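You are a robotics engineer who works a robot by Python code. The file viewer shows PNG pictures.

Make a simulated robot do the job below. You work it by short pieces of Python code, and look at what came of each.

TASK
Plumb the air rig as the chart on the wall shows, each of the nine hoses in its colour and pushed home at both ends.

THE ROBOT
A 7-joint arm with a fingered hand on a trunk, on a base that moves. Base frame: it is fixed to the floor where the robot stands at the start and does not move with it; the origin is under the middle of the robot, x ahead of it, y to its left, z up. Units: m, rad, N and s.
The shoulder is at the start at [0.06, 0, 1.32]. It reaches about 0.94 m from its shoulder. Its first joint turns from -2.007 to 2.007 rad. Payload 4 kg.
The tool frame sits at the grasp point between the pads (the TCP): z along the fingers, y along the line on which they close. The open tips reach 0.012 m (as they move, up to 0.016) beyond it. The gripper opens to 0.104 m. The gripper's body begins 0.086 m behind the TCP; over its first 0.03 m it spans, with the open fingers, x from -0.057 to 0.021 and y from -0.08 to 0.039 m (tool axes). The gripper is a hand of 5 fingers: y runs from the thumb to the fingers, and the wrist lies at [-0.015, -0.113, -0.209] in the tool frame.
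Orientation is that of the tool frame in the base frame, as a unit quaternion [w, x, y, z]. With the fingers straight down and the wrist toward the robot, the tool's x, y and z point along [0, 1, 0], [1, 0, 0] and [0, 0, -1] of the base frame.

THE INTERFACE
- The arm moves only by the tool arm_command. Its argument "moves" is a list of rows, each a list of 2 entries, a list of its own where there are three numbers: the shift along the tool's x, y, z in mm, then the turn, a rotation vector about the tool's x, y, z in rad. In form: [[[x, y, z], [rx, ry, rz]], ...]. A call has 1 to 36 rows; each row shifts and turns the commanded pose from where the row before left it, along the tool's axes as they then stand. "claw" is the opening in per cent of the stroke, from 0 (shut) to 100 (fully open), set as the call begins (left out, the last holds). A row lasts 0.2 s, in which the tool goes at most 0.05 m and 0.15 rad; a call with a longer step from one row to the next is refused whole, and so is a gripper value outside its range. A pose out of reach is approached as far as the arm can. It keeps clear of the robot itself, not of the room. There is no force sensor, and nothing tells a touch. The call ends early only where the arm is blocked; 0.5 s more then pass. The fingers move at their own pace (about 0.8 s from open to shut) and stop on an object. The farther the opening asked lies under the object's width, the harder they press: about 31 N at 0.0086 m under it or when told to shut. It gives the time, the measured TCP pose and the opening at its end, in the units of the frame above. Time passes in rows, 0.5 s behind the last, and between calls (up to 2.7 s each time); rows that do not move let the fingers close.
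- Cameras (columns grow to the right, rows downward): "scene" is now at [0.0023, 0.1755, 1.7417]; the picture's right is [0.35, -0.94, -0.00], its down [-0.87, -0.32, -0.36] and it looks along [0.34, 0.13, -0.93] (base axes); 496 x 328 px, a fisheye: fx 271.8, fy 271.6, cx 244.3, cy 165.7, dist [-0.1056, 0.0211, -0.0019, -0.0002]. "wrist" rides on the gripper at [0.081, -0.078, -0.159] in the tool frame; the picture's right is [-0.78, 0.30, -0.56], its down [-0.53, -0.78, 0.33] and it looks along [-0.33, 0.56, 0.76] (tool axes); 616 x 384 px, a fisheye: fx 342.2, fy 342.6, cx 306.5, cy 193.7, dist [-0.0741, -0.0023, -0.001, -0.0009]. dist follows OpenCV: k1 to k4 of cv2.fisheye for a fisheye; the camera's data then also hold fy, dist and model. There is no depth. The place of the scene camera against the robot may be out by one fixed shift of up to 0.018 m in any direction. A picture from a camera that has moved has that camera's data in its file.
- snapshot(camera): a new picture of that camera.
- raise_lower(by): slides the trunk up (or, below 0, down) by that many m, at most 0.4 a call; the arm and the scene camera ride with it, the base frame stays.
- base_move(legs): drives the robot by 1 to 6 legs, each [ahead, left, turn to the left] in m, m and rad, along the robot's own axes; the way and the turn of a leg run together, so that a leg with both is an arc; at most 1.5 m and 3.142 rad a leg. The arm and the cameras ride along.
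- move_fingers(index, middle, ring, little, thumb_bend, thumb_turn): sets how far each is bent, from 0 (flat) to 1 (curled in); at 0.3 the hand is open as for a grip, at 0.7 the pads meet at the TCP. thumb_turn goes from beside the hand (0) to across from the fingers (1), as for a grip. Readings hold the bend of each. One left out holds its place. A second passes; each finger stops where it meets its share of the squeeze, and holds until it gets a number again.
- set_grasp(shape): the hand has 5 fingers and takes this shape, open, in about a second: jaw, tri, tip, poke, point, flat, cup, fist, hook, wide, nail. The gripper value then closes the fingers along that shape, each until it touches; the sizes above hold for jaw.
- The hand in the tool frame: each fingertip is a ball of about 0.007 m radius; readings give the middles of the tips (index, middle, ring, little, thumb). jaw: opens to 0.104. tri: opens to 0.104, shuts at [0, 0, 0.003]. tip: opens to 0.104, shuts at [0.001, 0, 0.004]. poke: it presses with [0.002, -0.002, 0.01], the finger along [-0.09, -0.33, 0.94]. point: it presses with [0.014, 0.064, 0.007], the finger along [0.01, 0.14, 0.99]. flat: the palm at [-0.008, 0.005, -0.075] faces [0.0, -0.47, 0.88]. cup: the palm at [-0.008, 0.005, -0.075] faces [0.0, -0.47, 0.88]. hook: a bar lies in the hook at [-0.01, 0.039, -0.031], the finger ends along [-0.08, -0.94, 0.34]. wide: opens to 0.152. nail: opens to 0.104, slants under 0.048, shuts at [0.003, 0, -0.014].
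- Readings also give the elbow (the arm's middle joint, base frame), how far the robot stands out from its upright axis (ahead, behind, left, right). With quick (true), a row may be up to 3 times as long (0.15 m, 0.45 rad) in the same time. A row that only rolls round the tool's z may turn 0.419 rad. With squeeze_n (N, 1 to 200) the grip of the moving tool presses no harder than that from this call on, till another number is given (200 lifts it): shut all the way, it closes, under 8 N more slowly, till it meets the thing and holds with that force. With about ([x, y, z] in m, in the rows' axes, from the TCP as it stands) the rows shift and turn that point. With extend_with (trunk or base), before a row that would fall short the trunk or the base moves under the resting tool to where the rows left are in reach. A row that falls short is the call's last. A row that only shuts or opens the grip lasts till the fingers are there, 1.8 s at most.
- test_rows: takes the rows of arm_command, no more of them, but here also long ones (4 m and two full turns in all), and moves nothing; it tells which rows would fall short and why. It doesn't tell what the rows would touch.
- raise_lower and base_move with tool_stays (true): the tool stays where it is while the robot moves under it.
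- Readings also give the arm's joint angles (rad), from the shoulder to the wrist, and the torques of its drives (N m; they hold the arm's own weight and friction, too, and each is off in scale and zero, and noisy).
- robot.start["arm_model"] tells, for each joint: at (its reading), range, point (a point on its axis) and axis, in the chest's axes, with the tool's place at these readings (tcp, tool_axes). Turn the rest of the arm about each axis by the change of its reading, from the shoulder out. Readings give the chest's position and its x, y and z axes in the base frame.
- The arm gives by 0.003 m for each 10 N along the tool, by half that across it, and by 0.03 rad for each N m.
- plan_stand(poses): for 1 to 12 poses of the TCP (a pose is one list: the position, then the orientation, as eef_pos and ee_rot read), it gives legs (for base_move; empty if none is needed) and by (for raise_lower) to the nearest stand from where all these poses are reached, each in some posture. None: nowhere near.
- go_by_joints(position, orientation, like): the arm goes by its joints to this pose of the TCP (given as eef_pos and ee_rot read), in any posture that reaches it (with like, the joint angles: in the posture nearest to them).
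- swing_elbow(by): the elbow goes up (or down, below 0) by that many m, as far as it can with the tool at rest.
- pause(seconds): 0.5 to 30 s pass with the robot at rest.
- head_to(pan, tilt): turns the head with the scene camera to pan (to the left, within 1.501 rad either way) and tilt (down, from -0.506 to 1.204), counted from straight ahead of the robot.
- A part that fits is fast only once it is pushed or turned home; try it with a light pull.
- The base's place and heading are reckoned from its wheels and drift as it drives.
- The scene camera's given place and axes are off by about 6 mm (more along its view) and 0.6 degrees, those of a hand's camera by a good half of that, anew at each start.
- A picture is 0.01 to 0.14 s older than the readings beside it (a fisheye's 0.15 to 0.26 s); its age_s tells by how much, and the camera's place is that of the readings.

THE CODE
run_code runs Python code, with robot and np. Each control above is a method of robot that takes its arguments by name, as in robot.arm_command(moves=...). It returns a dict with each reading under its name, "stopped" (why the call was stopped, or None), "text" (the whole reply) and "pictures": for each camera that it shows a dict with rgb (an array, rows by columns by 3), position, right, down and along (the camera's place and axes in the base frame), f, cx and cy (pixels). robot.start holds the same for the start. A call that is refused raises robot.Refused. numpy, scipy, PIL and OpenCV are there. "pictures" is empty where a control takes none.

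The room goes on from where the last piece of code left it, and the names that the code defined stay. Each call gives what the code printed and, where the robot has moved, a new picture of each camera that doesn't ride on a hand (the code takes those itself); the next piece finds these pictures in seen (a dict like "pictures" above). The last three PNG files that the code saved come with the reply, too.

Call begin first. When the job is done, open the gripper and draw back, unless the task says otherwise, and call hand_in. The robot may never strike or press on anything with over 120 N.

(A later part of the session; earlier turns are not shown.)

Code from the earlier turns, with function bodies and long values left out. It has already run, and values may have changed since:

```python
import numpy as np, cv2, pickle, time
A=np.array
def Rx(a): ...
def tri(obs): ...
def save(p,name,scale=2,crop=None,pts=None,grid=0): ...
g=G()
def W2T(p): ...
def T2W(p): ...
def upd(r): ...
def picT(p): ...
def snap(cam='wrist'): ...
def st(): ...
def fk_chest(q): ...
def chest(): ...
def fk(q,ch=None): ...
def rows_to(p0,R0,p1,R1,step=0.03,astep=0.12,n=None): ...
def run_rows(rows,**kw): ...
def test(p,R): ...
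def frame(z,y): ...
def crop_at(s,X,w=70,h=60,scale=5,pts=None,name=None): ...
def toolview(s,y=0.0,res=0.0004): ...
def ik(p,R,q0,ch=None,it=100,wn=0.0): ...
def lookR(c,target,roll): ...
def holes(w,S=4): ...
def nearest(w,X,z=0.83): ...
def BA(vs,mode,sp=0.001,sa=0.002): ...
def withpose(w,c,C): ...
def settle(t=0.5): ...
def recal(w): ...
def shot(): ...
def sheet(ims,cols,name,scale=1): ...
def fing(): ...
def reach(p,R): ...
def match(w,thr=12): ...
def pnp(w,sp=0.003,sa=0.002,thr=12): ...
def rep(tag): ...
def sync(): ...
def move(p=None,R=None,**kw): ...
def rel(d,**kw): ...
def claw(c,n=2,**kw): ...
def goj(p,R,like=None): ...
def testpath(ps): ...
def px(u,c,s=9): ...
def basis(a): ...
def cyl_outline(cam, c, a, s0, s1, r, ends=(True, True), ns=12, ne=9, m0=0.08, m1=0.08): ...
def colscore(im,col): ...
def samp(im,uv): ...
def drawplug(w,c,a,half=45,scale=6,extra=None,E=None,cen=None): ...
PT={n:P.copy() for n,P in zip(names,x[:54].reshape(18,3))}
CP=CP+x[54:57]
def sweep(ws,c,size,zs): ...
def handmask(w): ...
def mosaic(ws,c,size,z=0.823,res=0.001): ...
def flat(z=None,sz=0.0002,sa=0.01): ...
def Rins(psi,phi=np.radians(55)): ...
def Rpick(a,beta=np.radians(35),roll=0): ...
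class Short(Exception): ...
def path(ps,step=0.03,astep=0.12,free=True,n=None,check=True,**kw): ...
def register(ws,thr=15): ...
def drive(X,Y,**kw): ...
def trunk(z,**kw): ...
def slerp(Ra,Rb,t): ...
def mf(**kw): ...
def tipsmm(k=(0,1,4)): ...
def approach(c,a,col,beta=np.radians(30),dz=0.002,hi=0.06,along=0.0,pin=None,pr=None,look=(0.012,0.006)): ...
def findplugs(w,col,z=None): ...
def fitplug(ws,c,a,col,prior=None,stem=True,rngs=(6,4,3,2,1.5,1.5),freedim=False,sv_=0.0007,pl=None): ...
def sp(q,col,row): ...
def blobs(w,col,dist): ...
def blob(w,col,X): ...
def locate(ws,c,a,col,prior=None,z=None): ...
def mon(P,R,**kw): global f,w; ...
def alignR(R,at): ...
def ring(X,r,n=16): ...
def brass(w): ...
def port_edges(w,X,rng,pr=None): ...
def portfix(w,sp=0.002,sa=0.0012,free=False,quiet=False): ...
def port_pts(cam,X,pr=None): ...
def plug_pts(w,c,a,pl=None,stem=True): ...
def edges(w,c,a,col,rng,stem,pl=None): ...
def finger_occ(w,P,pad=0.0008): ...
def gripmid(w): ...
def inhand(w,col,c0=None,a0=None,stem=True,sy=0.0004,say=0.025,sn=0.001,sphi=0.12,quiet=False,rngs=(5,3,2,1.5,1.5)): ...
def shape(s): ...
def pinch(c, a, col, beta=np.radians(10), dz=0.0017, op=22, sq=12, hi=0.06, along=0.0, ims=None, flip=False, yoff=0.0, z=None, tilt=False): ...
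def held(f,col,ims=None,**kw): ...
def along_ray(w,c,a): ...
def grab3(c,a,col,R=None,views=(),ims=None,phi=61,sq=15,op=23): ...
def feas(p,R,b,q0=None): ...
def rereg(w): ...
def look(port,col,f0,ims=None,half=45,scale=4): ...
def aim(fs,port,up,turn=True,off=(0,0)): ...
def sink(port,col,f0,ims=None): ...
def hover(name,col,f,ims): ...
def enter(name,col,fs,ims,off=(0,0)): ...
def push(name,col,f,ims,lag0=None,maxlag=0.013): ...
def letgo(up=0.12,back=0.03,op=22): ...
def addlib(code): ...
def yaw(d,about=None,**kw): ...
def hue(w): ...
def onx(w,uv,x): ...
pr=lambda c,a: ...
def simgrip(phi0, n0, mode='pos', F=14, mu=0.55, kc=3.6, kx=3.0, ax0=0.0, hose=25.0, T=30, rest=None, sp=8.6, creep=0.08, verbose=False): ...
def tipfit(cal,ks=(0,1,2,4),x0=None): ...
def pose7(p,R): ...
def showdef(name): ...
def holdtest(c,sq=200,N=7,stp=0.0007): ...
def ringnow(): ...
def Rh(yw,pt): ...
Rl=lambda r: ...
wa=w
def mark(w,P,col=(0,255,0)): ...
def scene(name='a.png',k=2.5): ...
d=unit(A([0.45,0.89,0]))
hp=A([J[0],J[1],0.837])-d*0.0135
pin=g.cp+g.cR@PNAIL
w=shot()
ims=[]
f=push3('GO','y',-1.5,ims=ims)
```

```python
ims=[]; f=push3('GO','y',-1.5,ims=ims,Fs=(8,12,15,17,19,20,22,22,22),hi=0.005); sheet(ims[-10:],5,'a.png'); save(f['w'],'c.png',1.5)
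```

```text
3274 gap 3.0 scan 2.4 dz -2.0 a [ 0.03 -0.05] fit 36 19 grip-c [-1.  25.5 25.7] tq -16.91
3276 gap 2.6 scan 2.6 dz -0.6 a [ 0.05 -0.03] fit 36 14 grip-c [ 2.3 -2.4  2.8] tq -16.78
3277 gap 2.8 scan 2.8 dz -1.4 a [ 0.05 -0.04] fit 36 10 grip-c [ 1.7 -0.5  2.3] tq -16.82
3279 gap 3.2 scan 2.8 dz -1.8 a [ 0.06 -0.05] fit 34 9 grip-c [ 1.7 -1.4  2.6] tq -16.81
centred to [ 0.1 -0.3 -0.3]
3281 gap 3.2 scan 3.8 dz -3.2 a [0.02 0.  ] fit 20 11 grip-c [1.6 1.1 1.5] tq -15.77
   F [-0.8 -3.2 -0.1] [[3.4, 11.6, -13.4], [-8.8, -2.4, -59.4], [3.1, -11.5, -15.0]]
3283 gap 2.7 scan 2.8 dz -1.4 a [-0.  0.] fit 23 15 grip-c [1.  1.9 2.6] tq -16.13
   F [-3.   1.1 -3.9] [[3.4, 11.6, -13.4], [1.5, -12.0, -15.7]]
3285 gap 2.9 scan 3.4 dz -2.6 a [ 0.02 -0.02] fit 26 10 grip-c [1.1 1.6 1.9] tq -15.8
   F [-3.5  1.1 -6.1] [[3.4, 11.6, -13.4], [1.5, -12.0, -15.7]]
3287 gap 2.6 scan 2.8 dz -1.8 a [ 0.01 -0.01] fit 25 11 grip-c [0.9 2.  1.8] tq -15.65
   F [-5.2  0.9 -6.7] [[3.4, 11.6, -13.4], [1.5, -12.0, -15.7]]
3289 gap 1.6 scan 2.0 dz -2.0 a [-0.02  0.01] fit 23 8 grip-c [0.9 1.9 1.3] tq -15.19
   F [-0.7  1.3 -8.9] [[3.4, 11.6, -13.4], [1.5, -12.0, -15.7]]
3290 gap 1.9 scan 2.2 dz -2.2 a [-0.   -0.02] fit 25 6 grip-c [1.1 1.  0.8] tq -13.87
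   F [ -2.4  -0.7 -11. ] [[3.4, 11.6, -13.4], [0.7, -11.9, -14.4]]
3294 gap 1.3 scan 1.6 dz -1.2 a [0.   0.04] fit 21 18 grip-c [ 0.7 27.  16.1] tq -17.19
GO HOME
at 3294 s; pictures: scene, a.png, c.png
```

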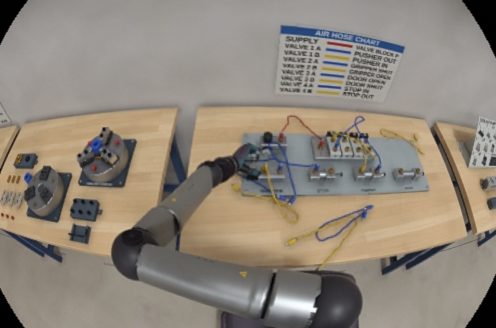

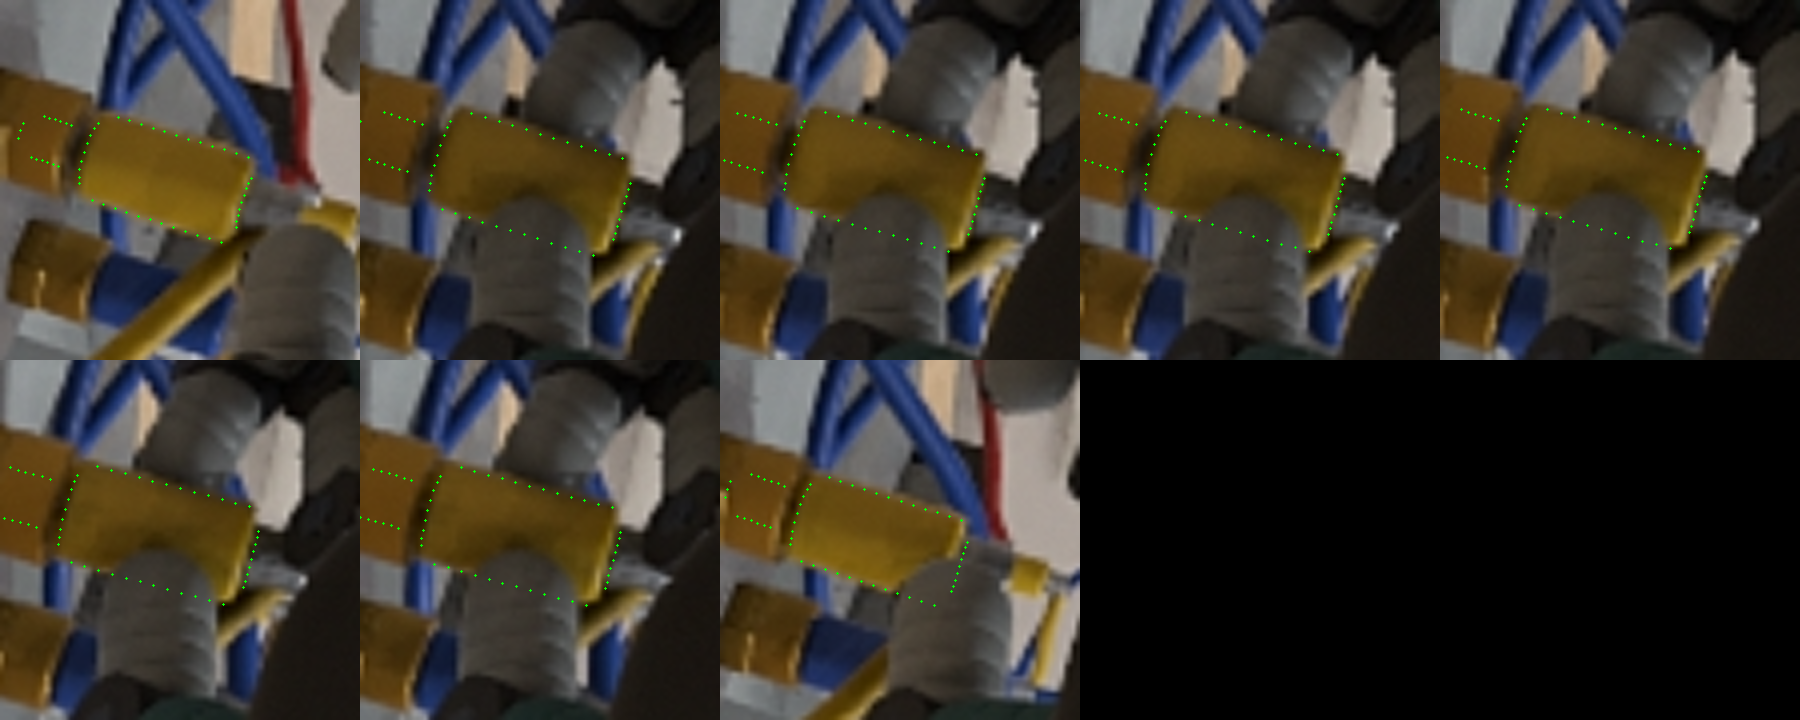

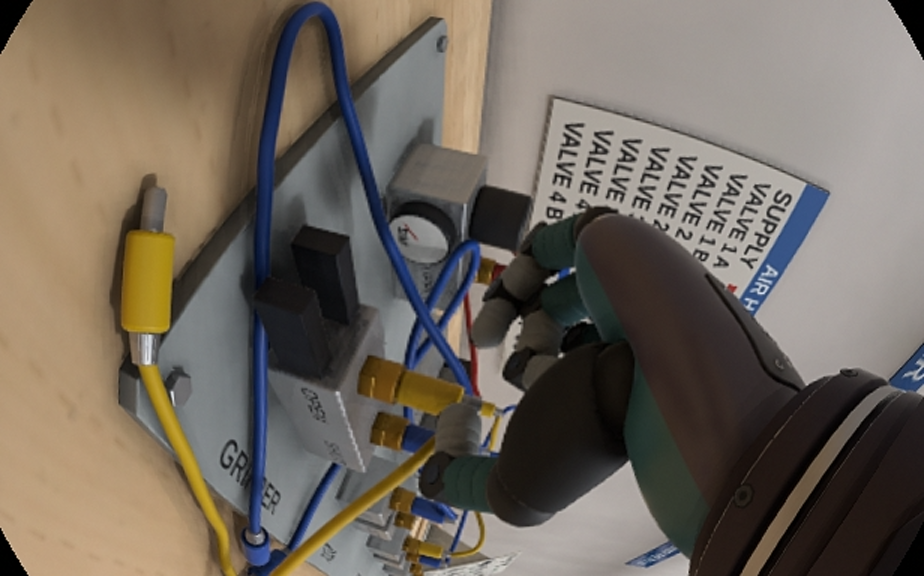

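```python
src=open('lib.py').read()
code=src[src.rfind('def push3('):]; code=code[:code.find('\ndef ',10)] if '\ndef ' in code[10:] else code
code=code.replace("Fs=(6,10,13,16,19,22)","Fs=(7,11,14,16,18,19,20,21,22,22),Fok=13").replace("if (ok and F[2]<-10) or ok>=3 or F[2]<-24","if (ok and F[2]<-Fok) or ok>=6 or F[2]<-24")
addlib(code)
ims=[]; f=push3('GO','y',-1.5,ims=ims,Fs=(9,14,17,19,20,22,22,22),hi=0.005,Fok=14.5); sheet(ims[-10:],5,'a.png')
```

```text
3298 gap 1.9 scan 1.6 dz -1.0 a [ 0.05 -0.1 ] fit 32 22 grip-c [-1.2 26.7 25. ] tq -17.59
3300 gap 1.2 scan 1.8 dz -2.6 a [-0.01  0.06] fit 36 7 grip-c [-0.5  0.8  3.2] tq -17.0
3302 gap 1.5 scan 1.6 dz -1.4 a [ 0.08 -0.1 ] fit 30 9 grip-c [ 3.1 -3.   1.3] tq -16.91
3303 gap 1.5 scan 1.4 dz -1.4 a [ 0.1  -0.12] fit 34 6 grip-c [ 2.6 -3.4  0.3] tq -17.0
centred to [-0.1  0.6  1.2]
3305 gap 1.8 scan 2.4 dz -2.2 a [ 0.06 -0.02] fit 19 11 grip-c [1.1 0.1 1.1] tq -16.14
   F [ 0.7 -2.7 -0.9] [[3.1, 10.5, -13.6], [-7.8, -3.4, -58.4], [2.7, -12.1, -16.0]]
3307 gap 1.6 scan 2.2 dz -2.2 a [-0.01  0.06] fit 23 8 grip-c [0.7 1.5 0.9] tq -16.18
   F [-0.2  0.6 -4.5] [[3.6, 11.8, -13.4], [2.7, -12.1, -16.0]]
3309 gap 2.1 scan 2.4 dz -2.4 a [0.03 0.02] fit 25 7 grip-c [1.  0.8 0.3] tq -14.99
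   F [-2.   0.4 -8.9] [[3.6, 11.8, -13.4], [2.7, -12.1, -16.0]]
3310 gap 2.1 scan 2.4 dz -2.4 a [0.03 0.01] fit 24 5 grip-c [0.8 0.8 0. ] tq -14.72
   F [ -2.5   0.9 -11. ] [[3.6, 11.8, -13.4], [2.2, -12.0, -15.3]]
3312 gap 1.9 scan 1.8 dz -1.4 a [ 0.04 -0.03] fit 22 6 grip-c [ 0.7 -0.1 -0. ] tq -14.01
   F [ -2.8   1.1 -15.2] [[2.1, 11.4, -12.7], [2.2, -12.0, -15.3]]
3316 gap 1.8 scan 1.8 dz -1.6 a [ 0.02 -0.01] fit 22 15 grip-c [ 0.9 24.1 13.7] tq -17.16
GO HOME
at 3316 s; pictures: scene, a.png
```

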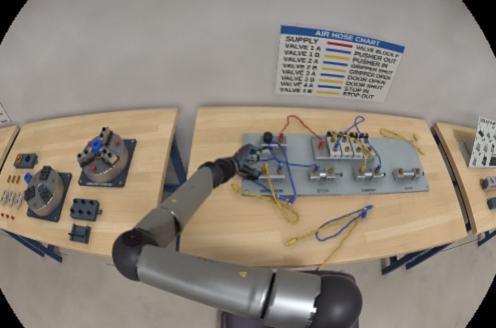

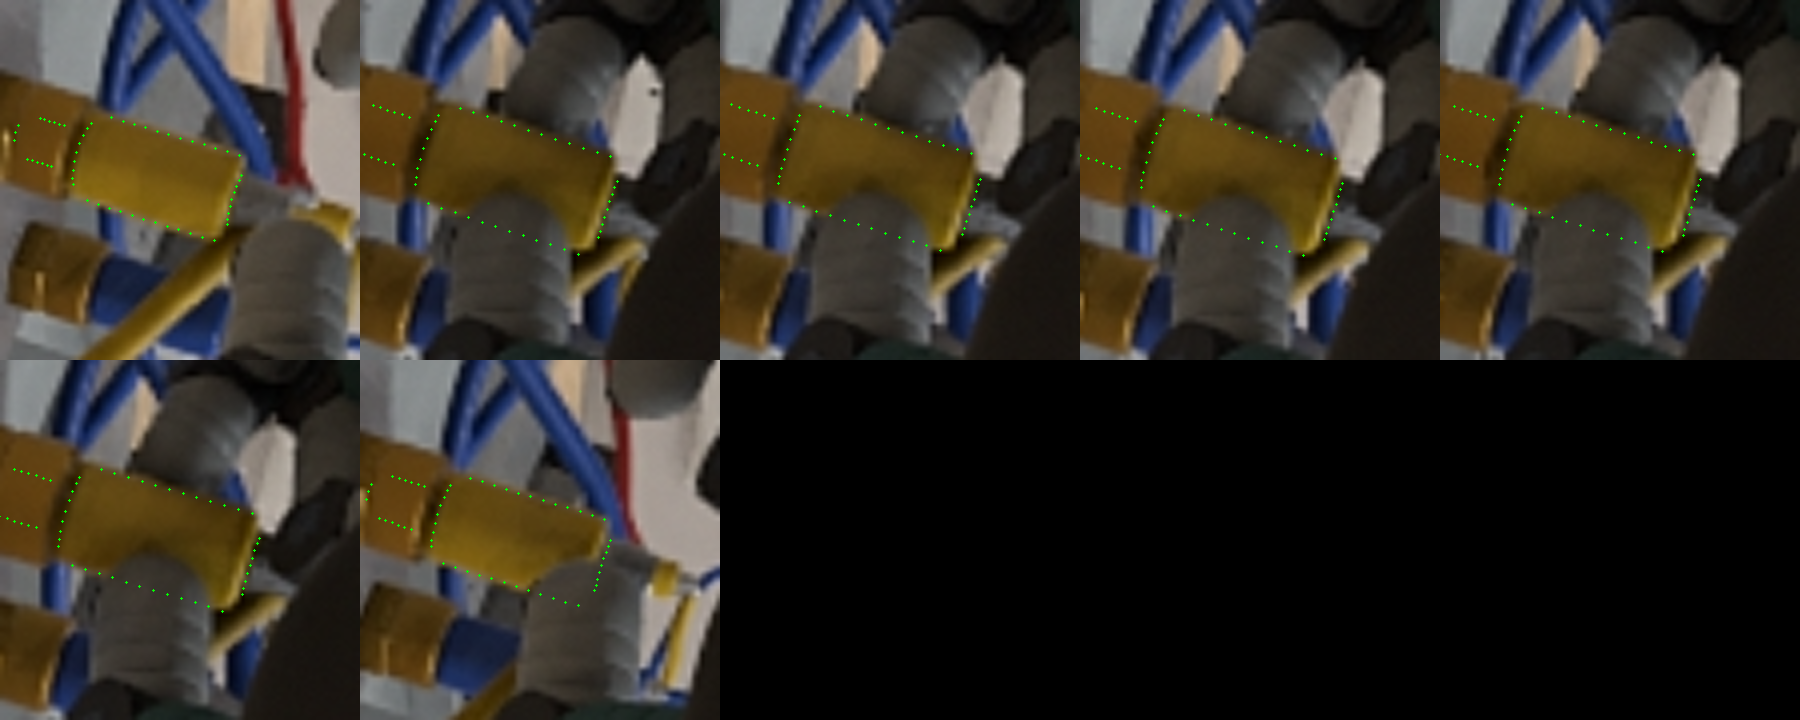

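```python
move(g.cp-g.cR[:,2]*0.03+[0,0,0.05],None,check=False); rel([0,0,0.08],check=False)
w=look_top((0.62,0.22),size=(0.36,0.26),psi=-1.3,h=0.36,res=0.0004,px=(220,170)); wl=w
vs=[]
for psi,Y in ((-0.9,-0.06),(0.2,-0.17)):
    R=Rins(psi,np.radians(20)); fly(A([0.80,Y,1.07]),R); vs.append(portfix(shot(),quiet=True))
sheet([cv2.resize(v['rgb'],None,fx=1.5,fy=1.5,interpolation=cv2.INTER_CUBIC) for v in vs],2,'c.png'); print(g.q.round(2))
```

```text
Traceback (most recent call last):
  File "code293", line 5, in <module>
    R=Rins(psi,np.radians(20)); fly(A([0.80,Y,1.07]),R); vs.append(portfix(shot(),quiet=True))
                                ~~~^^^^^^^^^^^^^^^^^^^^
Short: would fall short: row 1 (row 1: joint 4 at its end (1 is at the shoulder); short by 0.006 m and 0.052 rad; no clear posture reaches the last pose from here; it does with the base 0.1 m ahead and 0.0 to the left; it does with the tool turned by [-0.349, -0.349, -0.175] rad about the base axes; with extend_with the robot looks for a place from which the rows are in reach)
at 3325 s; pictures: scene, b.png
```

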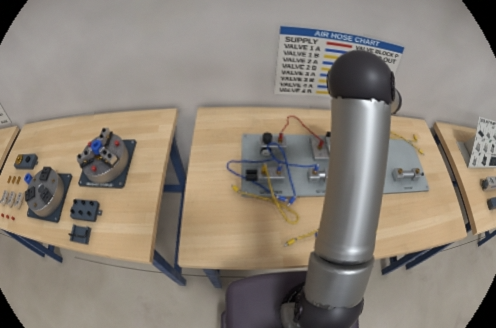

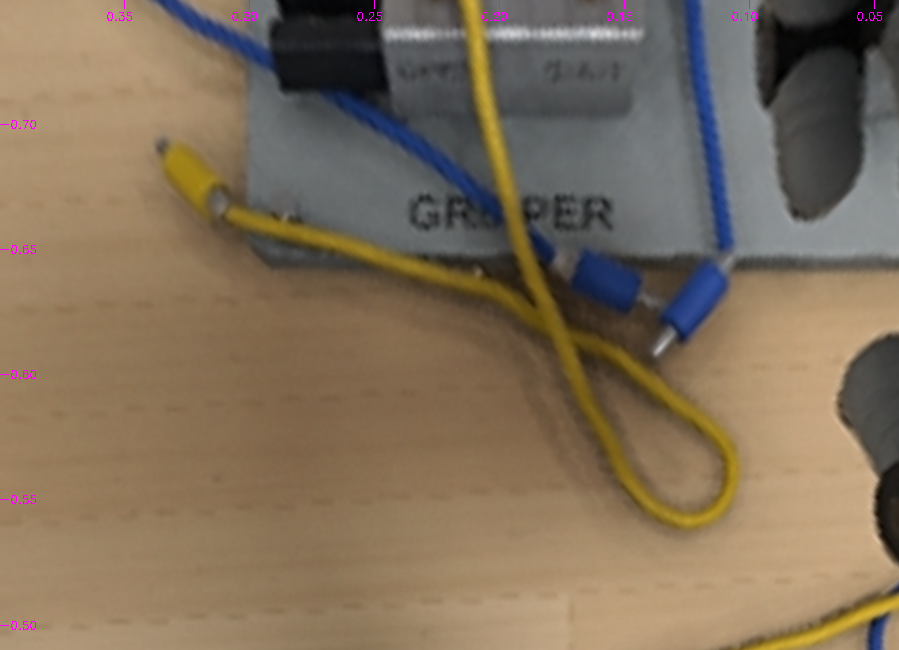

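```python
fly(A([0.62,0.05,1.08]),Rins(-0.9,0.1))
drive(0.153,0.0); w3=regall(0.74,-0.02,1.2,-0.9)
vs=[]
for psi,Y in ((-0.9,-0.06),(0.1,-0.17)):
    R=Rins(psi,np.radians(25)); fly(A([0.80,Y,1.06]),R); vs.append(portfix(shot(),quiet=True))
save(vs[0],'b.png',2); save(vs[1],'c.png',2); print(g.q.round(2),chest()[0])
```

```text
chest [ 0.1518 -0.0108  1.2203]
register [1, 4] [-1.3  1.1 -0.1  0.8] cost 0.1
portfix 32 32 [0.2 0.9 0.  0.  0.  0.7] sd [0.2 0.2 2. ]
[ 0.3   0.98 -0.38  1.11 -2.05 -1.4   0.4 ] [ 0.1534 -0.011   1.2204]
at 3340 s; pictures: scene, b.png, c.png
```

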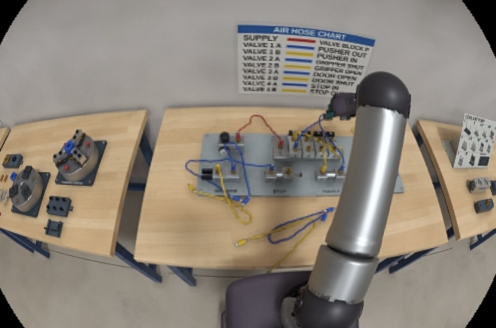

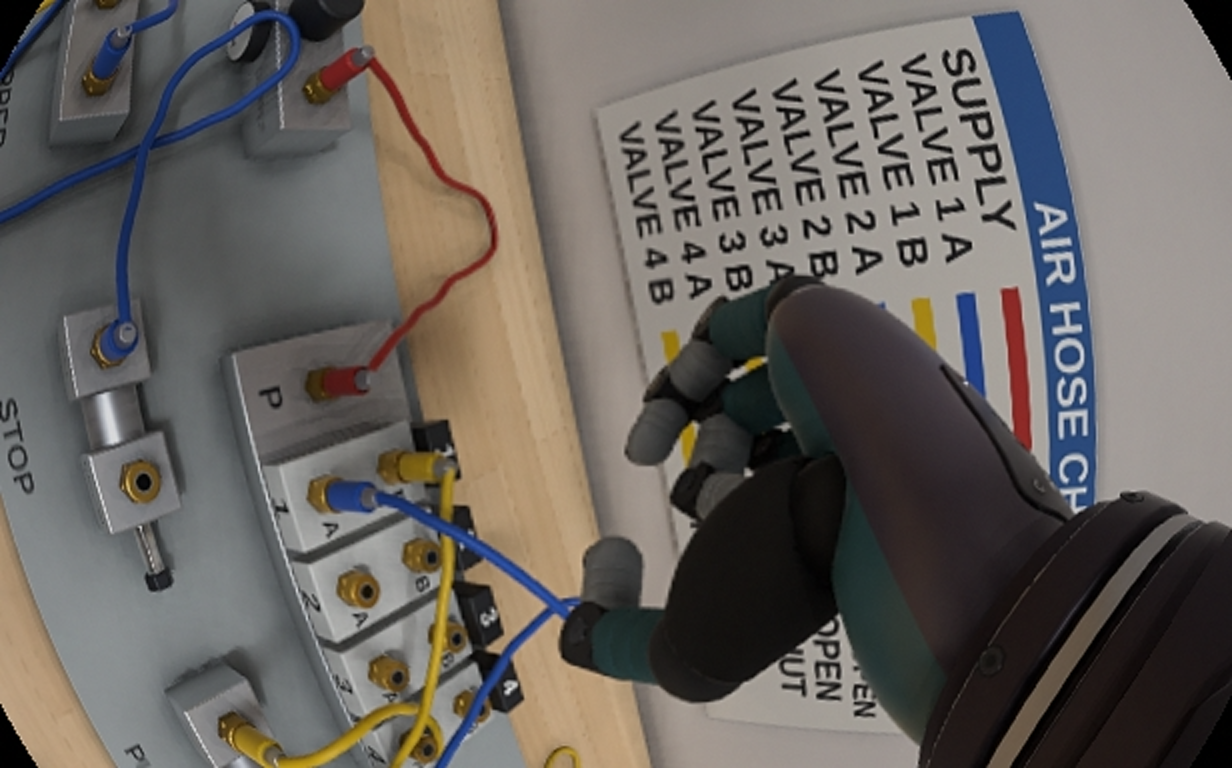

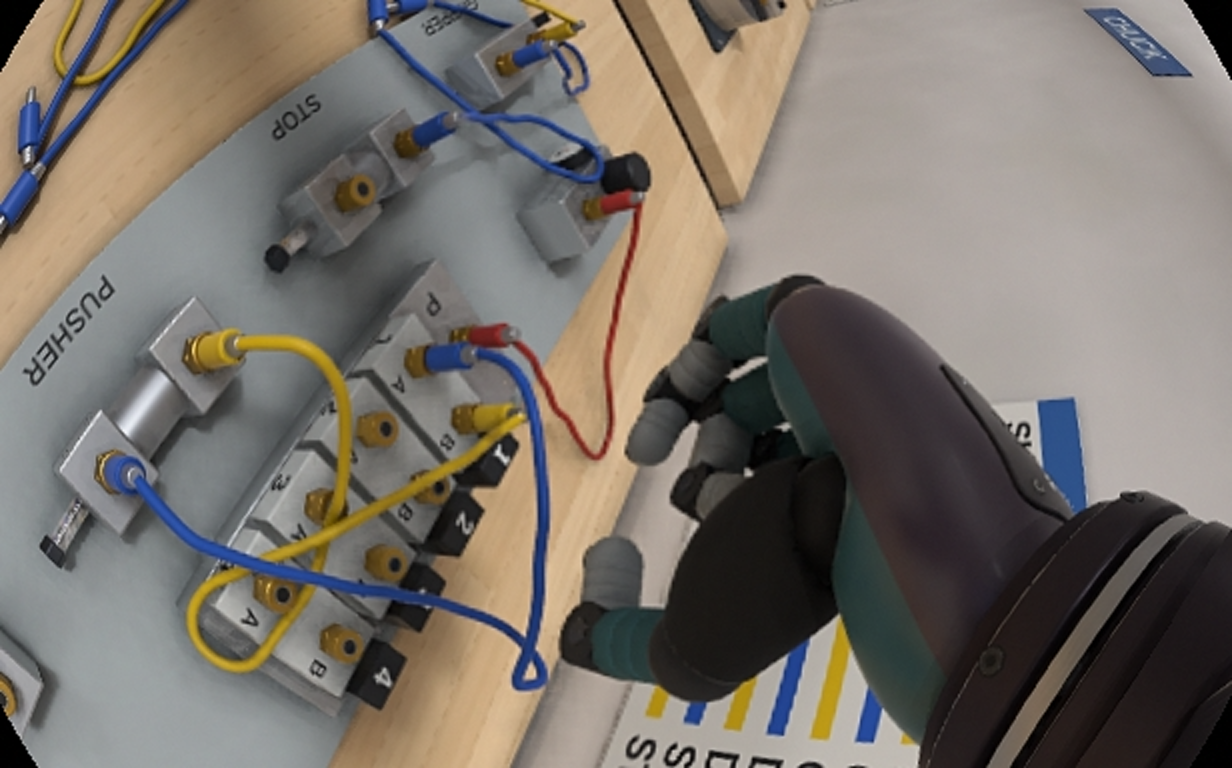

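```python
addlib('''
def carve(vs,cols='yb',box=((0.68,1.0),(-0.34,0.06),(0.86,1.08)),res=0.002,name='a.png',need=3,k=3):
    xs,ys,zs=[np.arange(a,b,res) for a,b in box]; P=np.stack(np.meshgrid(xs,ys,zs,indexing='ij'),-1).reshape(-1,3); out={}
    Q=[]
    for v in vs:
        q=proj(v,P); ii=np.clip(np.round(q),0,[615,383]).astype(int); ins=(q[:,0]>1)&(q[:,0]<614)&(q[:,1]>1)&(q[:,1]<382)&(HM[ii[:,1],ii[:,0]]==0)&(np.hypot(q[:,0]-306,q[:,1]-194)<340)&((P-v['position'])@v['along']>0.02); Q.append((ii,ins))
    W,H=int(len(ys)*k*1.5),int(len(xs)*k*1.5); im=np.full((H,W,3),255,np.uint8); s=k*1.5/res; px=lambda p:(int((box[1][1]-p[1])*s),int((box[0][1]-p[0])*s))
    for n,p in PT.items(): cv2.circle(im,px(p),int(0.008*s),(0,160,0) if n in DONE else (255,0,0),2); cv2.putText(im,n,(px(p)[0]+16,px(p)[1]+22),0,.5,(0,0,0),1)
    for col in cols:
        hit=np.zeros(len(P)); n=np.zeros(len(P))
        for v,(ii,ins) in zip(vs,Q):
            m=cv2.dilate((csmap(v,col)>0.3).astype(np.uint8),np.ones((3,3),np.uint8))>0; hit+=m[ii[:,1],ii[:,0]]&ins; n+=ins
        V=P[(n>=need)&(hit>=n)]; out[col]=V; V=V[np.argsort(V[:,2])]; last=[]
        for p in V: cv2.circle(im,px(p),2,dict(y=(220,180,0),b=(40,70,220),r=(220,30,30))[col],-1)
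        for p in V[::-1]:
            if p[2]>0.893 and all(np.linalg.norm(p-q)>0.028 for q in last): last.append(p); cv2.putText(im,'%d'%((p[2]-0.003-0.89)*1000),(px(p)[0]+5,px(p)[1]-4),0,.45,dict(y=(140,90,0),b=(0,0,150),r=(150,0,0))[col],1)
    for Y in np.arange(np.ceil(box[1][0]*20),box[1][1]*20)/20: cv2.putText(im,'%.2f'%Y,(px((0,Y))[0]-18,14),0,.4,(255,0,255),1)
    for X in np.arange(np.ceil(box[0][0]*20),box[0][1]*20)/20: cv2.putText(im,'%.2f'%X,(2,px((X,0))[1]+4),0,.4,(255,0,255),1)
    Image.fromarray(im).save(name); return out

def vblock(poses=((-0.9,0.80,-0.10,25),(0.1,0.80,-0.17,25),(-0.4,0.86,-0.22,10),(-1.5,0.80,-0.22,20)),z=1.07,**kw):
    vs=[]
    for psi,X,Y,ph in poses:
        try: fly(A([X,Y,z]),Rins(psi,np.radians(ph))); vs.append(portfix(shot(),quiet=True))
        except Short as e: print('skip',psi,str(e)[:60])
    g.vb=vs; return carve(vs,**kw)
''')
V=vblock(); sheet([v['rgb'] for v in g.vb],2,'b.png')
```

```text
at 3350 s; pictures: scene, a.png, b.png
```

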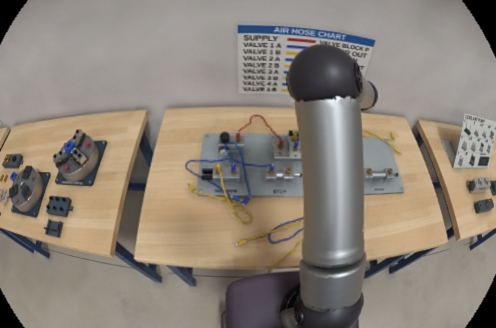

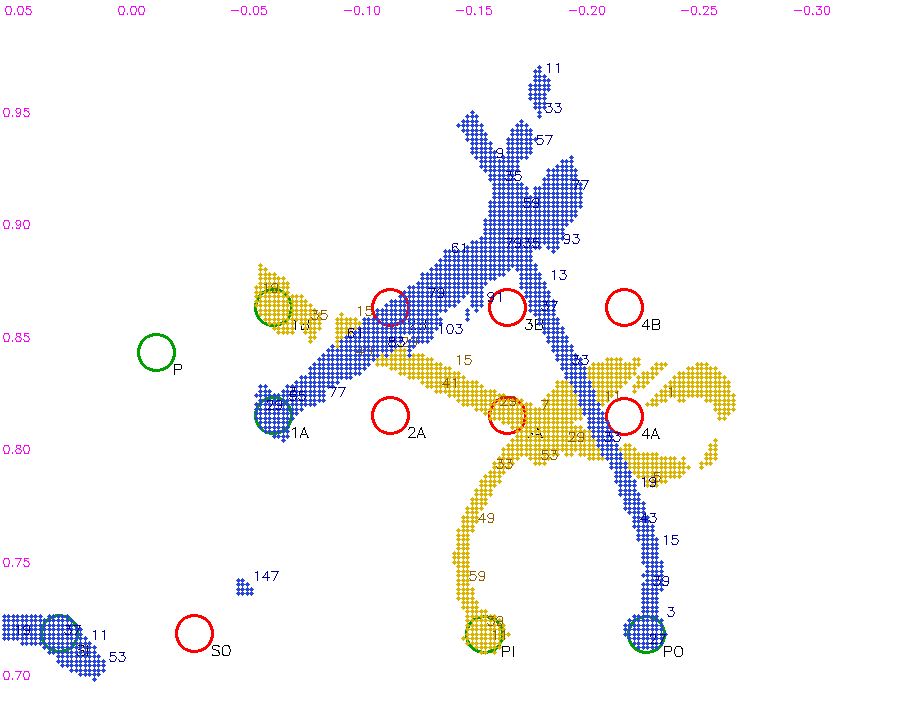

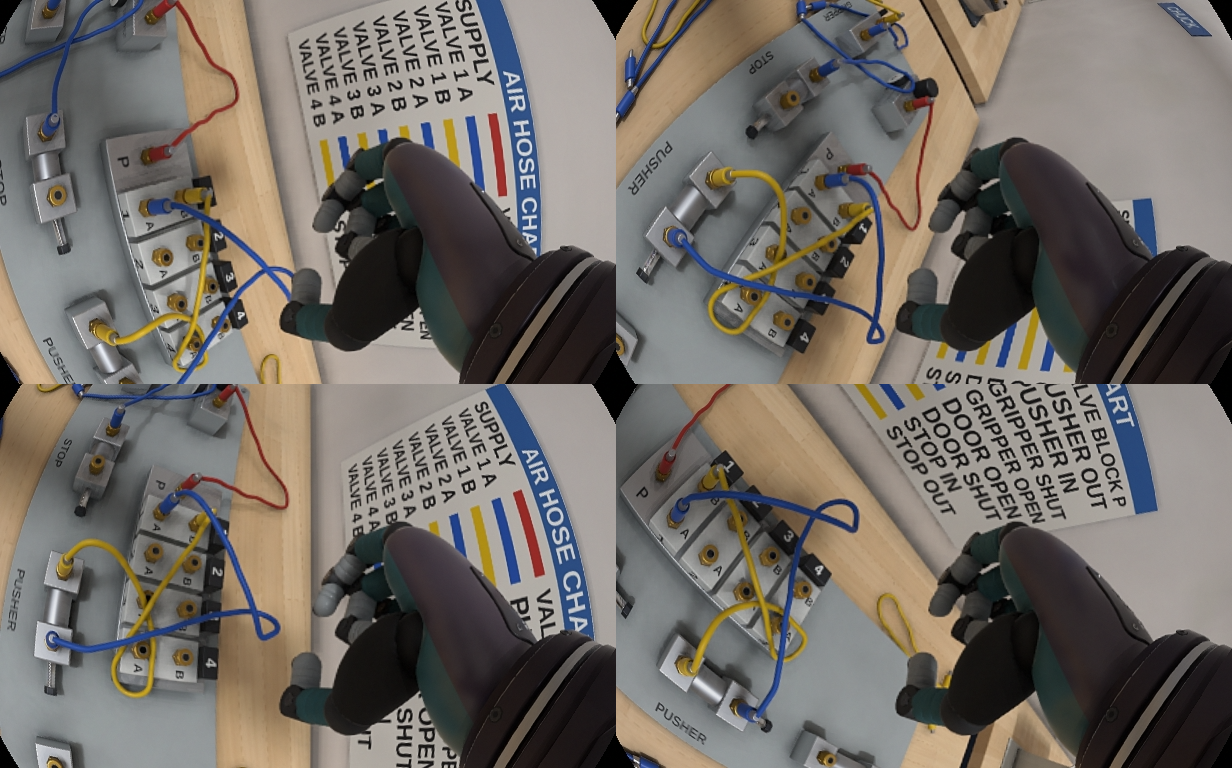

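```python
w=look_top((0.51,-0.02),size=(0.44,0.30),psi=-1.2,h=0.34,res=0.0004,px=(200,170)); save(w,'c.png',2)
```

```text
at 3354 s; pictures: scene, b.png, c.png
```

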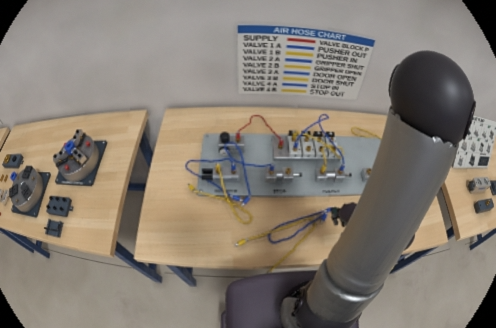

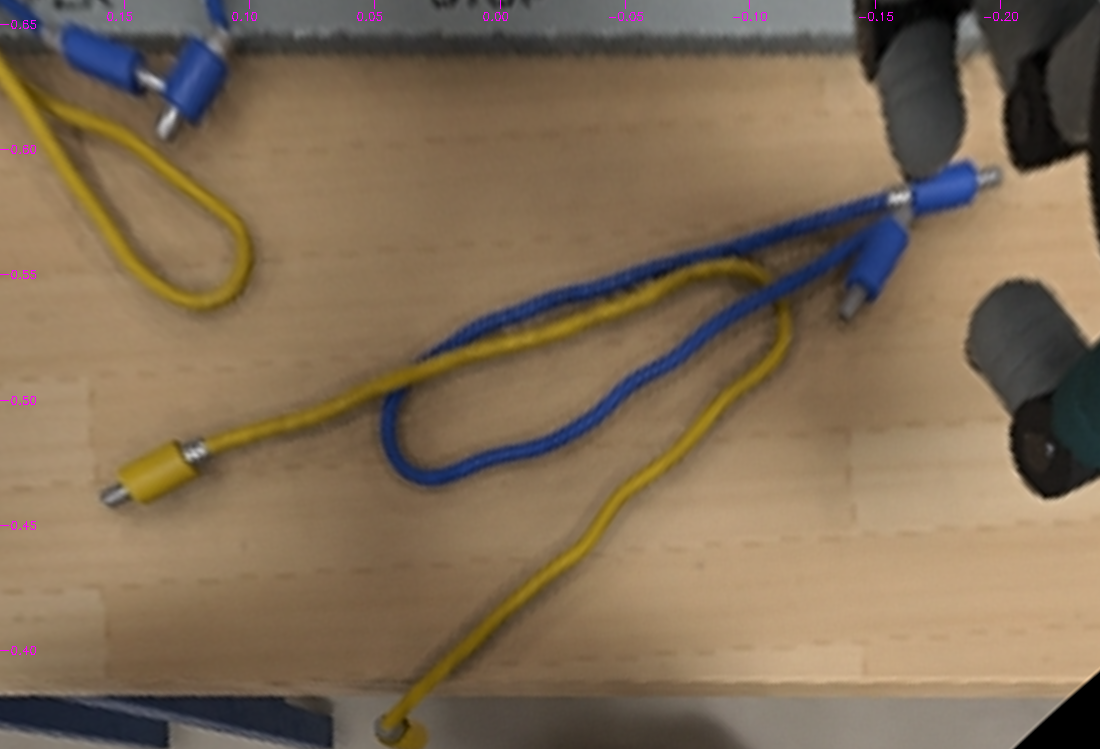

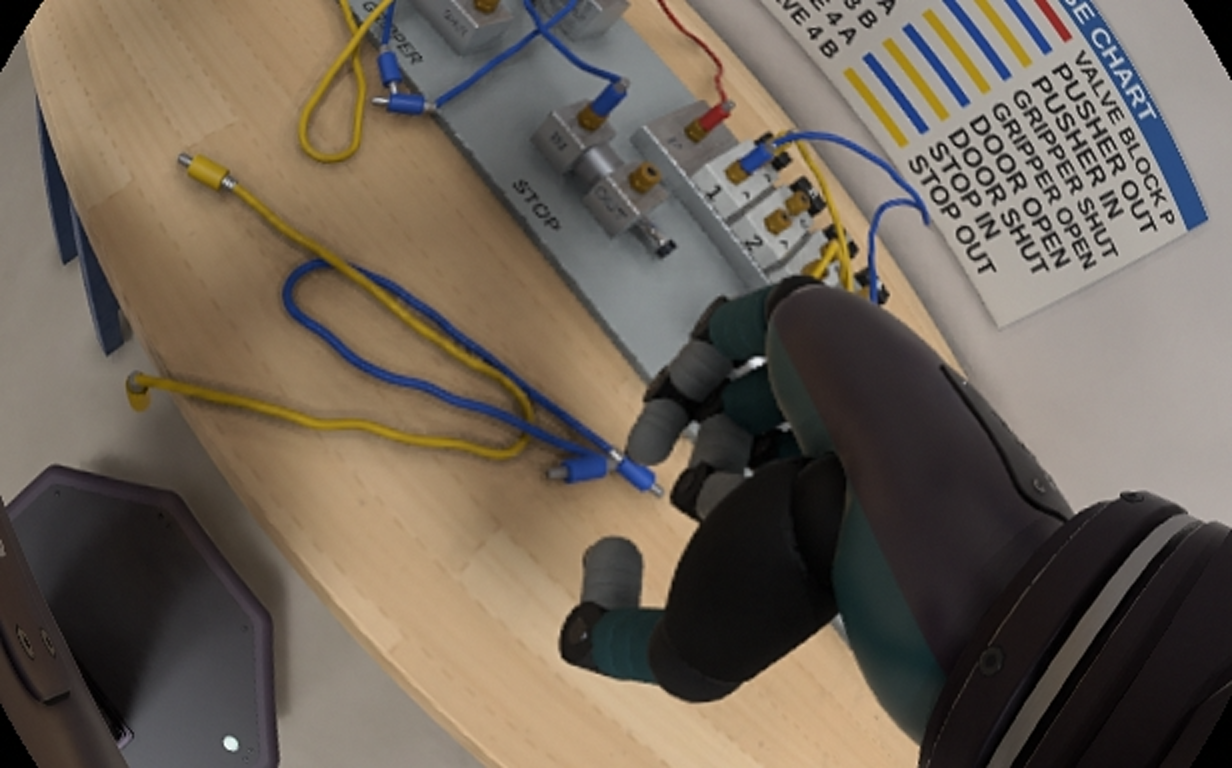

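```python
w=look_top((0.48,0.11),size=(0.14,0.14),psi=-1.4,h=0.25,res=0.0002,px=(200,170))
hp,d=flatgrab(wa,(0.471,0.137),(-0.43,0.9),'y',L=0.011,name='b.png')
R=npinch(hp,d,beta=25,op=16,good=True)
rel([0,0,0.02],step=0.01,check=False); pin=g.cp+g.cR@PNAIL
ringto([(pin+[0.03,0,0.05],g.cR),(pin+[0.09,-0.03,0.10],Rins(-1.7,np.radians(30)))],astep=0.12); settle(1.2); w=shot(); save(w,'c.png',1.5); print(tipsmm())
```

```text
Traceback (most recent call last):
  File "code297", line 1, in <module>
    w=look_top((0.48,0.11),size=(0.14,0.14),psi=-1.4,h=0.25,res=0.0002,px=(200,170))
Short: would fall short: row 1, 2 (row 1: joint 4 at its end (1 is at the shoulder); short by 0.107 m and 0.14 rad; the last pose is in reach with the trunk moved by 0.15 m; with extend_with the robot looks for a place from which the rows are in reach)
at 3354 s; pictures: scene
```

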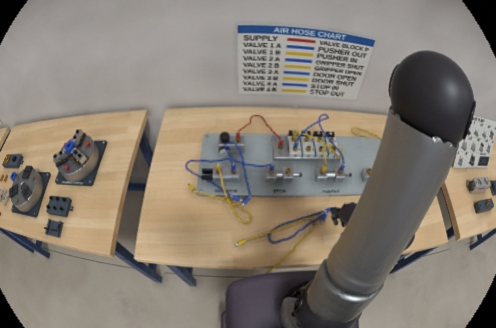

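```python
rel([0.05,0,0.05]); drive(0.02,0.0); w3=regall(0.68,0.06,1.2,-0.9)
w=look_top((0.48,0.11),size=(0.14,0.14),psi=-1.4,h=0.25,res=0.0002,px=(200,170))
hp,d=flatgrab(wa,(0.471,0.137),(-0.43,0.9),'y',L=0.011,name='b.png')
R=npinch(hp,d,beta=25,op=16,good=False)
rel([0,0,0.02],step=0.01,check=False); pin=g.cp+g.cR@PNAIL
ringto([(pin+[0.03,0,0.05],g.cR),(pin+[0.09,-0.03,0.10],Rins(-1.7,np.radians(30)))],astep=0.12); settle(1.2); w=shot(); save(w,'c.png',1.5); print(tipsmm())
```

```text
chest [0.0134 0.0004 1.2215]
register [0, 1] [ 2.8  0.8  0.4 -0.3] cost 0.0
portfix 18 23 [ 0.8  0.7  0.4  0.  -0.1  0. ] sd [0.4 0.4 2. ]
found [0.4699 0.1356 0.8272] [-0.46  0.89 -0.  ] 48 0.16
kink -6 d [-0.36  0.93  0.  ] psi -1.20 hp [0.4835 0.1067 0.8273]
touch after 10 mm, F -3.9, z 0.8138
npinch gap 14.4 [[4.3, 4.6, -13.0], [-7.9, -4.0, -52.2], [3.0, -9.8, -14.8]]
[[4.3, 4.6, -13.0], [-7.7, -3.4, -59.0], [2.2, -10.1, -15.3]]
at 3387 s; pictures: scene, b.png, c.png
```

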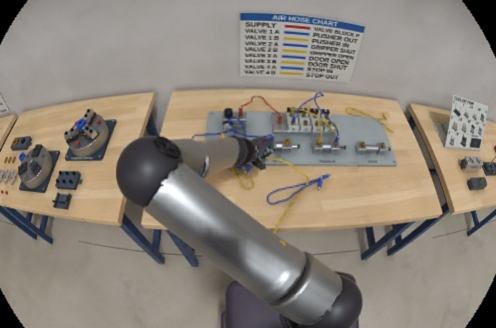

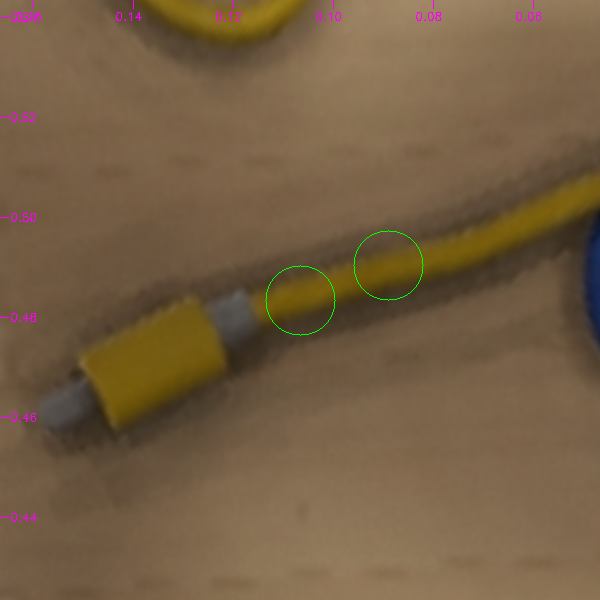

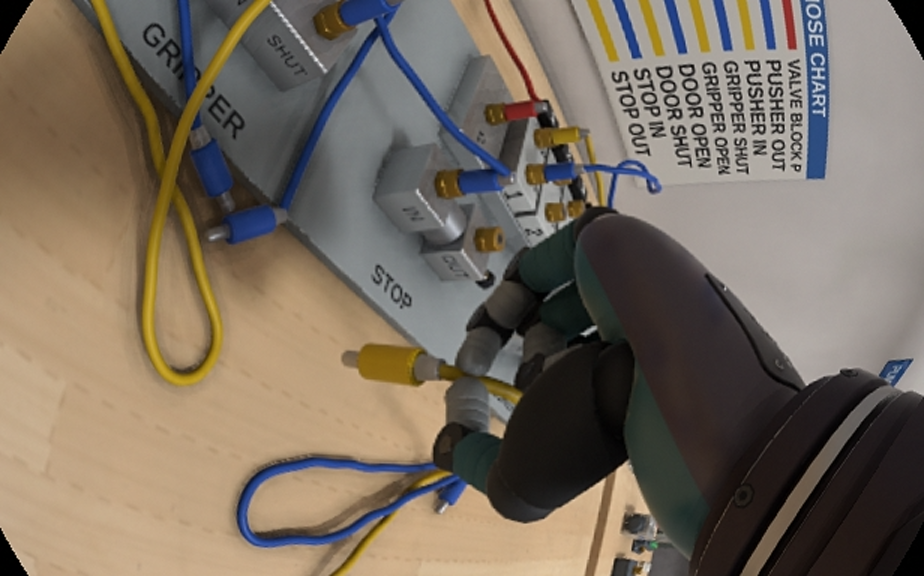

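```python
ims=[]; f=findhang('y',ims); v=linkinfo(f,0.002); ang=np.degrees(np.arctan2(v[2],v[0])); phi=float(np.clip(93-ang,45,70)); print('phi',phi)
R1=Rins(-1.8,np.radians(phi)); p1,_=hangpose('SO',f,R1,0.02); print('cam',p1+R1@CP)
path([(p1+[-0.06,0.02,0.03],R1),(p1+[0,0,0.02],R1),(p1,R1)],step=0.015,astep=0.08); settle(1.5)
f=hang('y',f['top'],ims,fix=True,port=PT['SO']); linkinfo(f,0.002); save(f['w'],'c.png',1.5); sheet(ims,5,'a.png'); print(f['w']['nfix'])
```

```text
3392 top [ 14.6  -4.4 -12.1] dep 183.8 a [-0.02  0.01] fit 57 0.16 tip [0.5709 0.0851 0.8917]
link [10.6 -0.8  3.7] len 11.3 angle 19
phi 70.0
cam [0.681  0.153  0.9353]
3399 top [13.4 -3.1 -8.8] dep 187.5 a [ 0.06 -0.03] fit 55 0.25 tip [ 3.  -4.8 20. ]
link [9.4 0.5 7. ] len 11.7 angle 36
104
at 3400 s; pictures: scene, c.png, a.png
```

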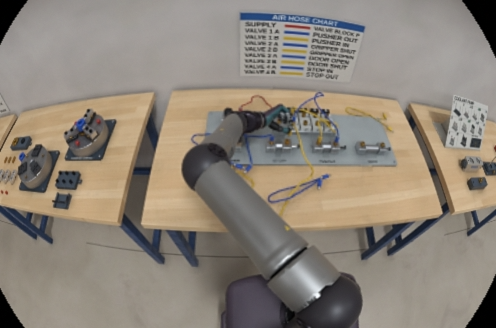

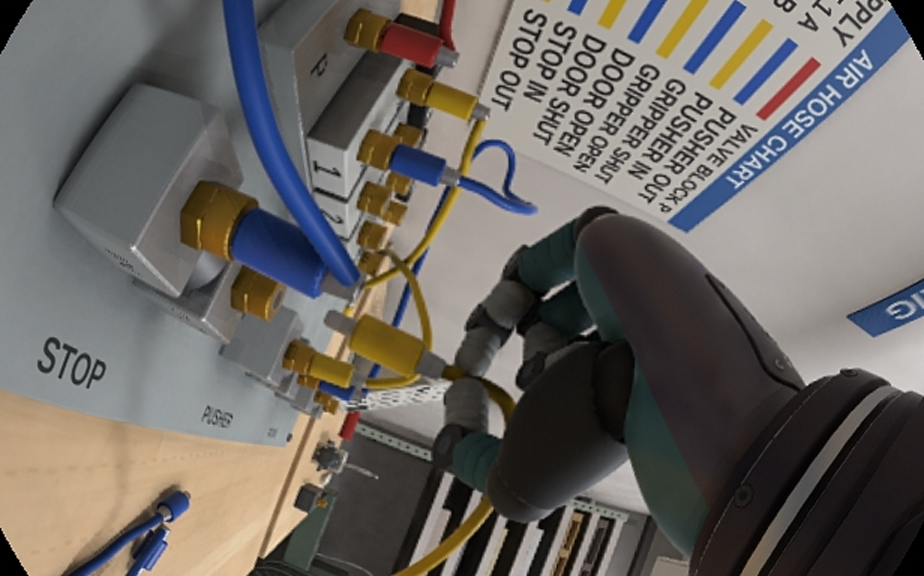

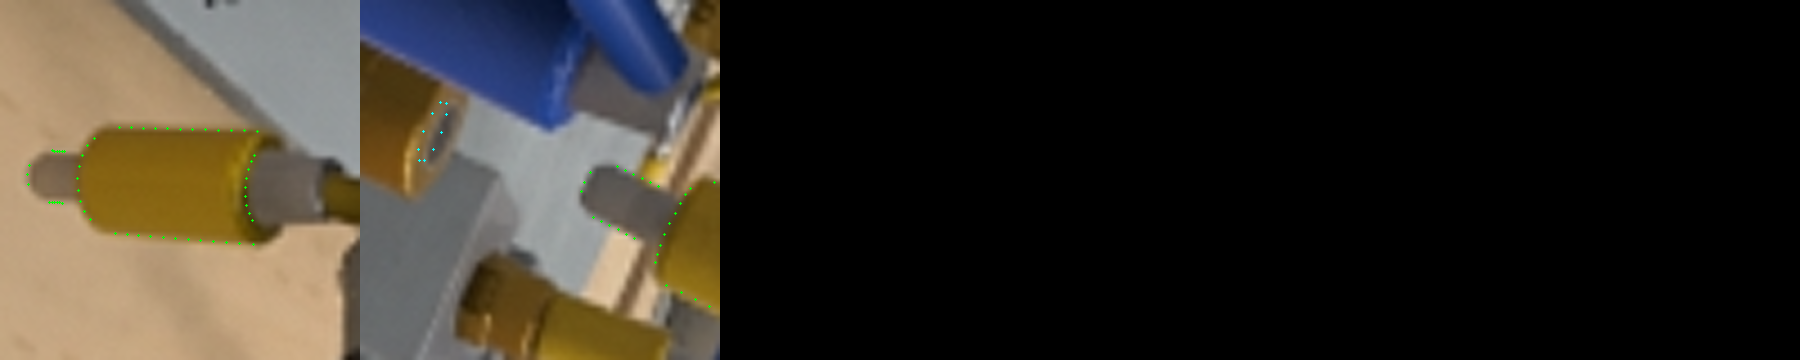

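```python
R1=Rins(-1.4,np.radians(62)); p1,_=hangpose('SO',f,R1,0.02); print('cam',p1+R1@CP)
path([(g.cp+[0,0,0.015],None),(p1+[0,0,0.01],R1),(p1,R1)],step=0.015,astep=0.06); settle(1.5)
ims=[]; f=hang('y',f['top'],ims,fix=True,port=PT['SO']); linkinfo(f,0.002); save(f['w'],'c.png',1.5); print(f['w']['nfix'])
f=enter4('SO','y',f,ims,b=0.002,tries=4); sheet(ims[-10:],5,'a.png')
```

```text
cam [0.6122 0.1276 0.959 ]
3407 top [11.9 -1.1 -3.9] dep 193.0 a [-0.01 -0.02] fit 48 0.33 tip [ 3.9 -6.2 21. ]
link [ 7.9  2.6 11.5] len 14.2 angle 55
96
  try 0 b 2.0 [-0.3  0.7  3.6] top [13.6 -3.2 -8.5] a [ 0.02 -0.01]
   ex 2.0 up -0.2 side 0.7 dep 4.7 da [ 0.03 -0.03] F [-0.7  0.2 -0.4]
   ex 4.5 up 0.1 side 0.7 dep 4.7 da [ 0.05 -0.08] F [-0.7  0.3 -3.7]
   ex 7.0 up 0.4 side 0.7 dep 4.2 da [ 0.04 -0.07] F [ 0.   0.1 -6.4]
miss
  try 1 b -0.2 [-0.2  0.7  2.4] top [12.9 -2.8 -7.3] a [0.02 0.  ]
   ex 2.0 up -1.1 side 0.3 dep -1.5 da [ 0.03 -0.  ] F [ 0.1  0.  -1.3]
   ex 4.5 up -2.1 side 0.4 dep -1.5 da [ 0.06 -0.02] F [-0.2  0.1 -3.2]
   ex 7.0 up -4.4 side 0.3 dep -1.3 da [ 0.04 -0.03] F [-0.1 -0.1 -3.8]
   ex 9.5 up -4.4 side 0.2 dep -1.7 da [ 0.03 -0.05] F [-0.6  0.1 -5.8]
   ex 12.0 up -4.7 side 0.3 dep -2.1 da [ 0.   -0.06] F [-0.2  0.1 -7.1]
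IN SO
at 3441 s; pictures: scene, c.png, a.png
```

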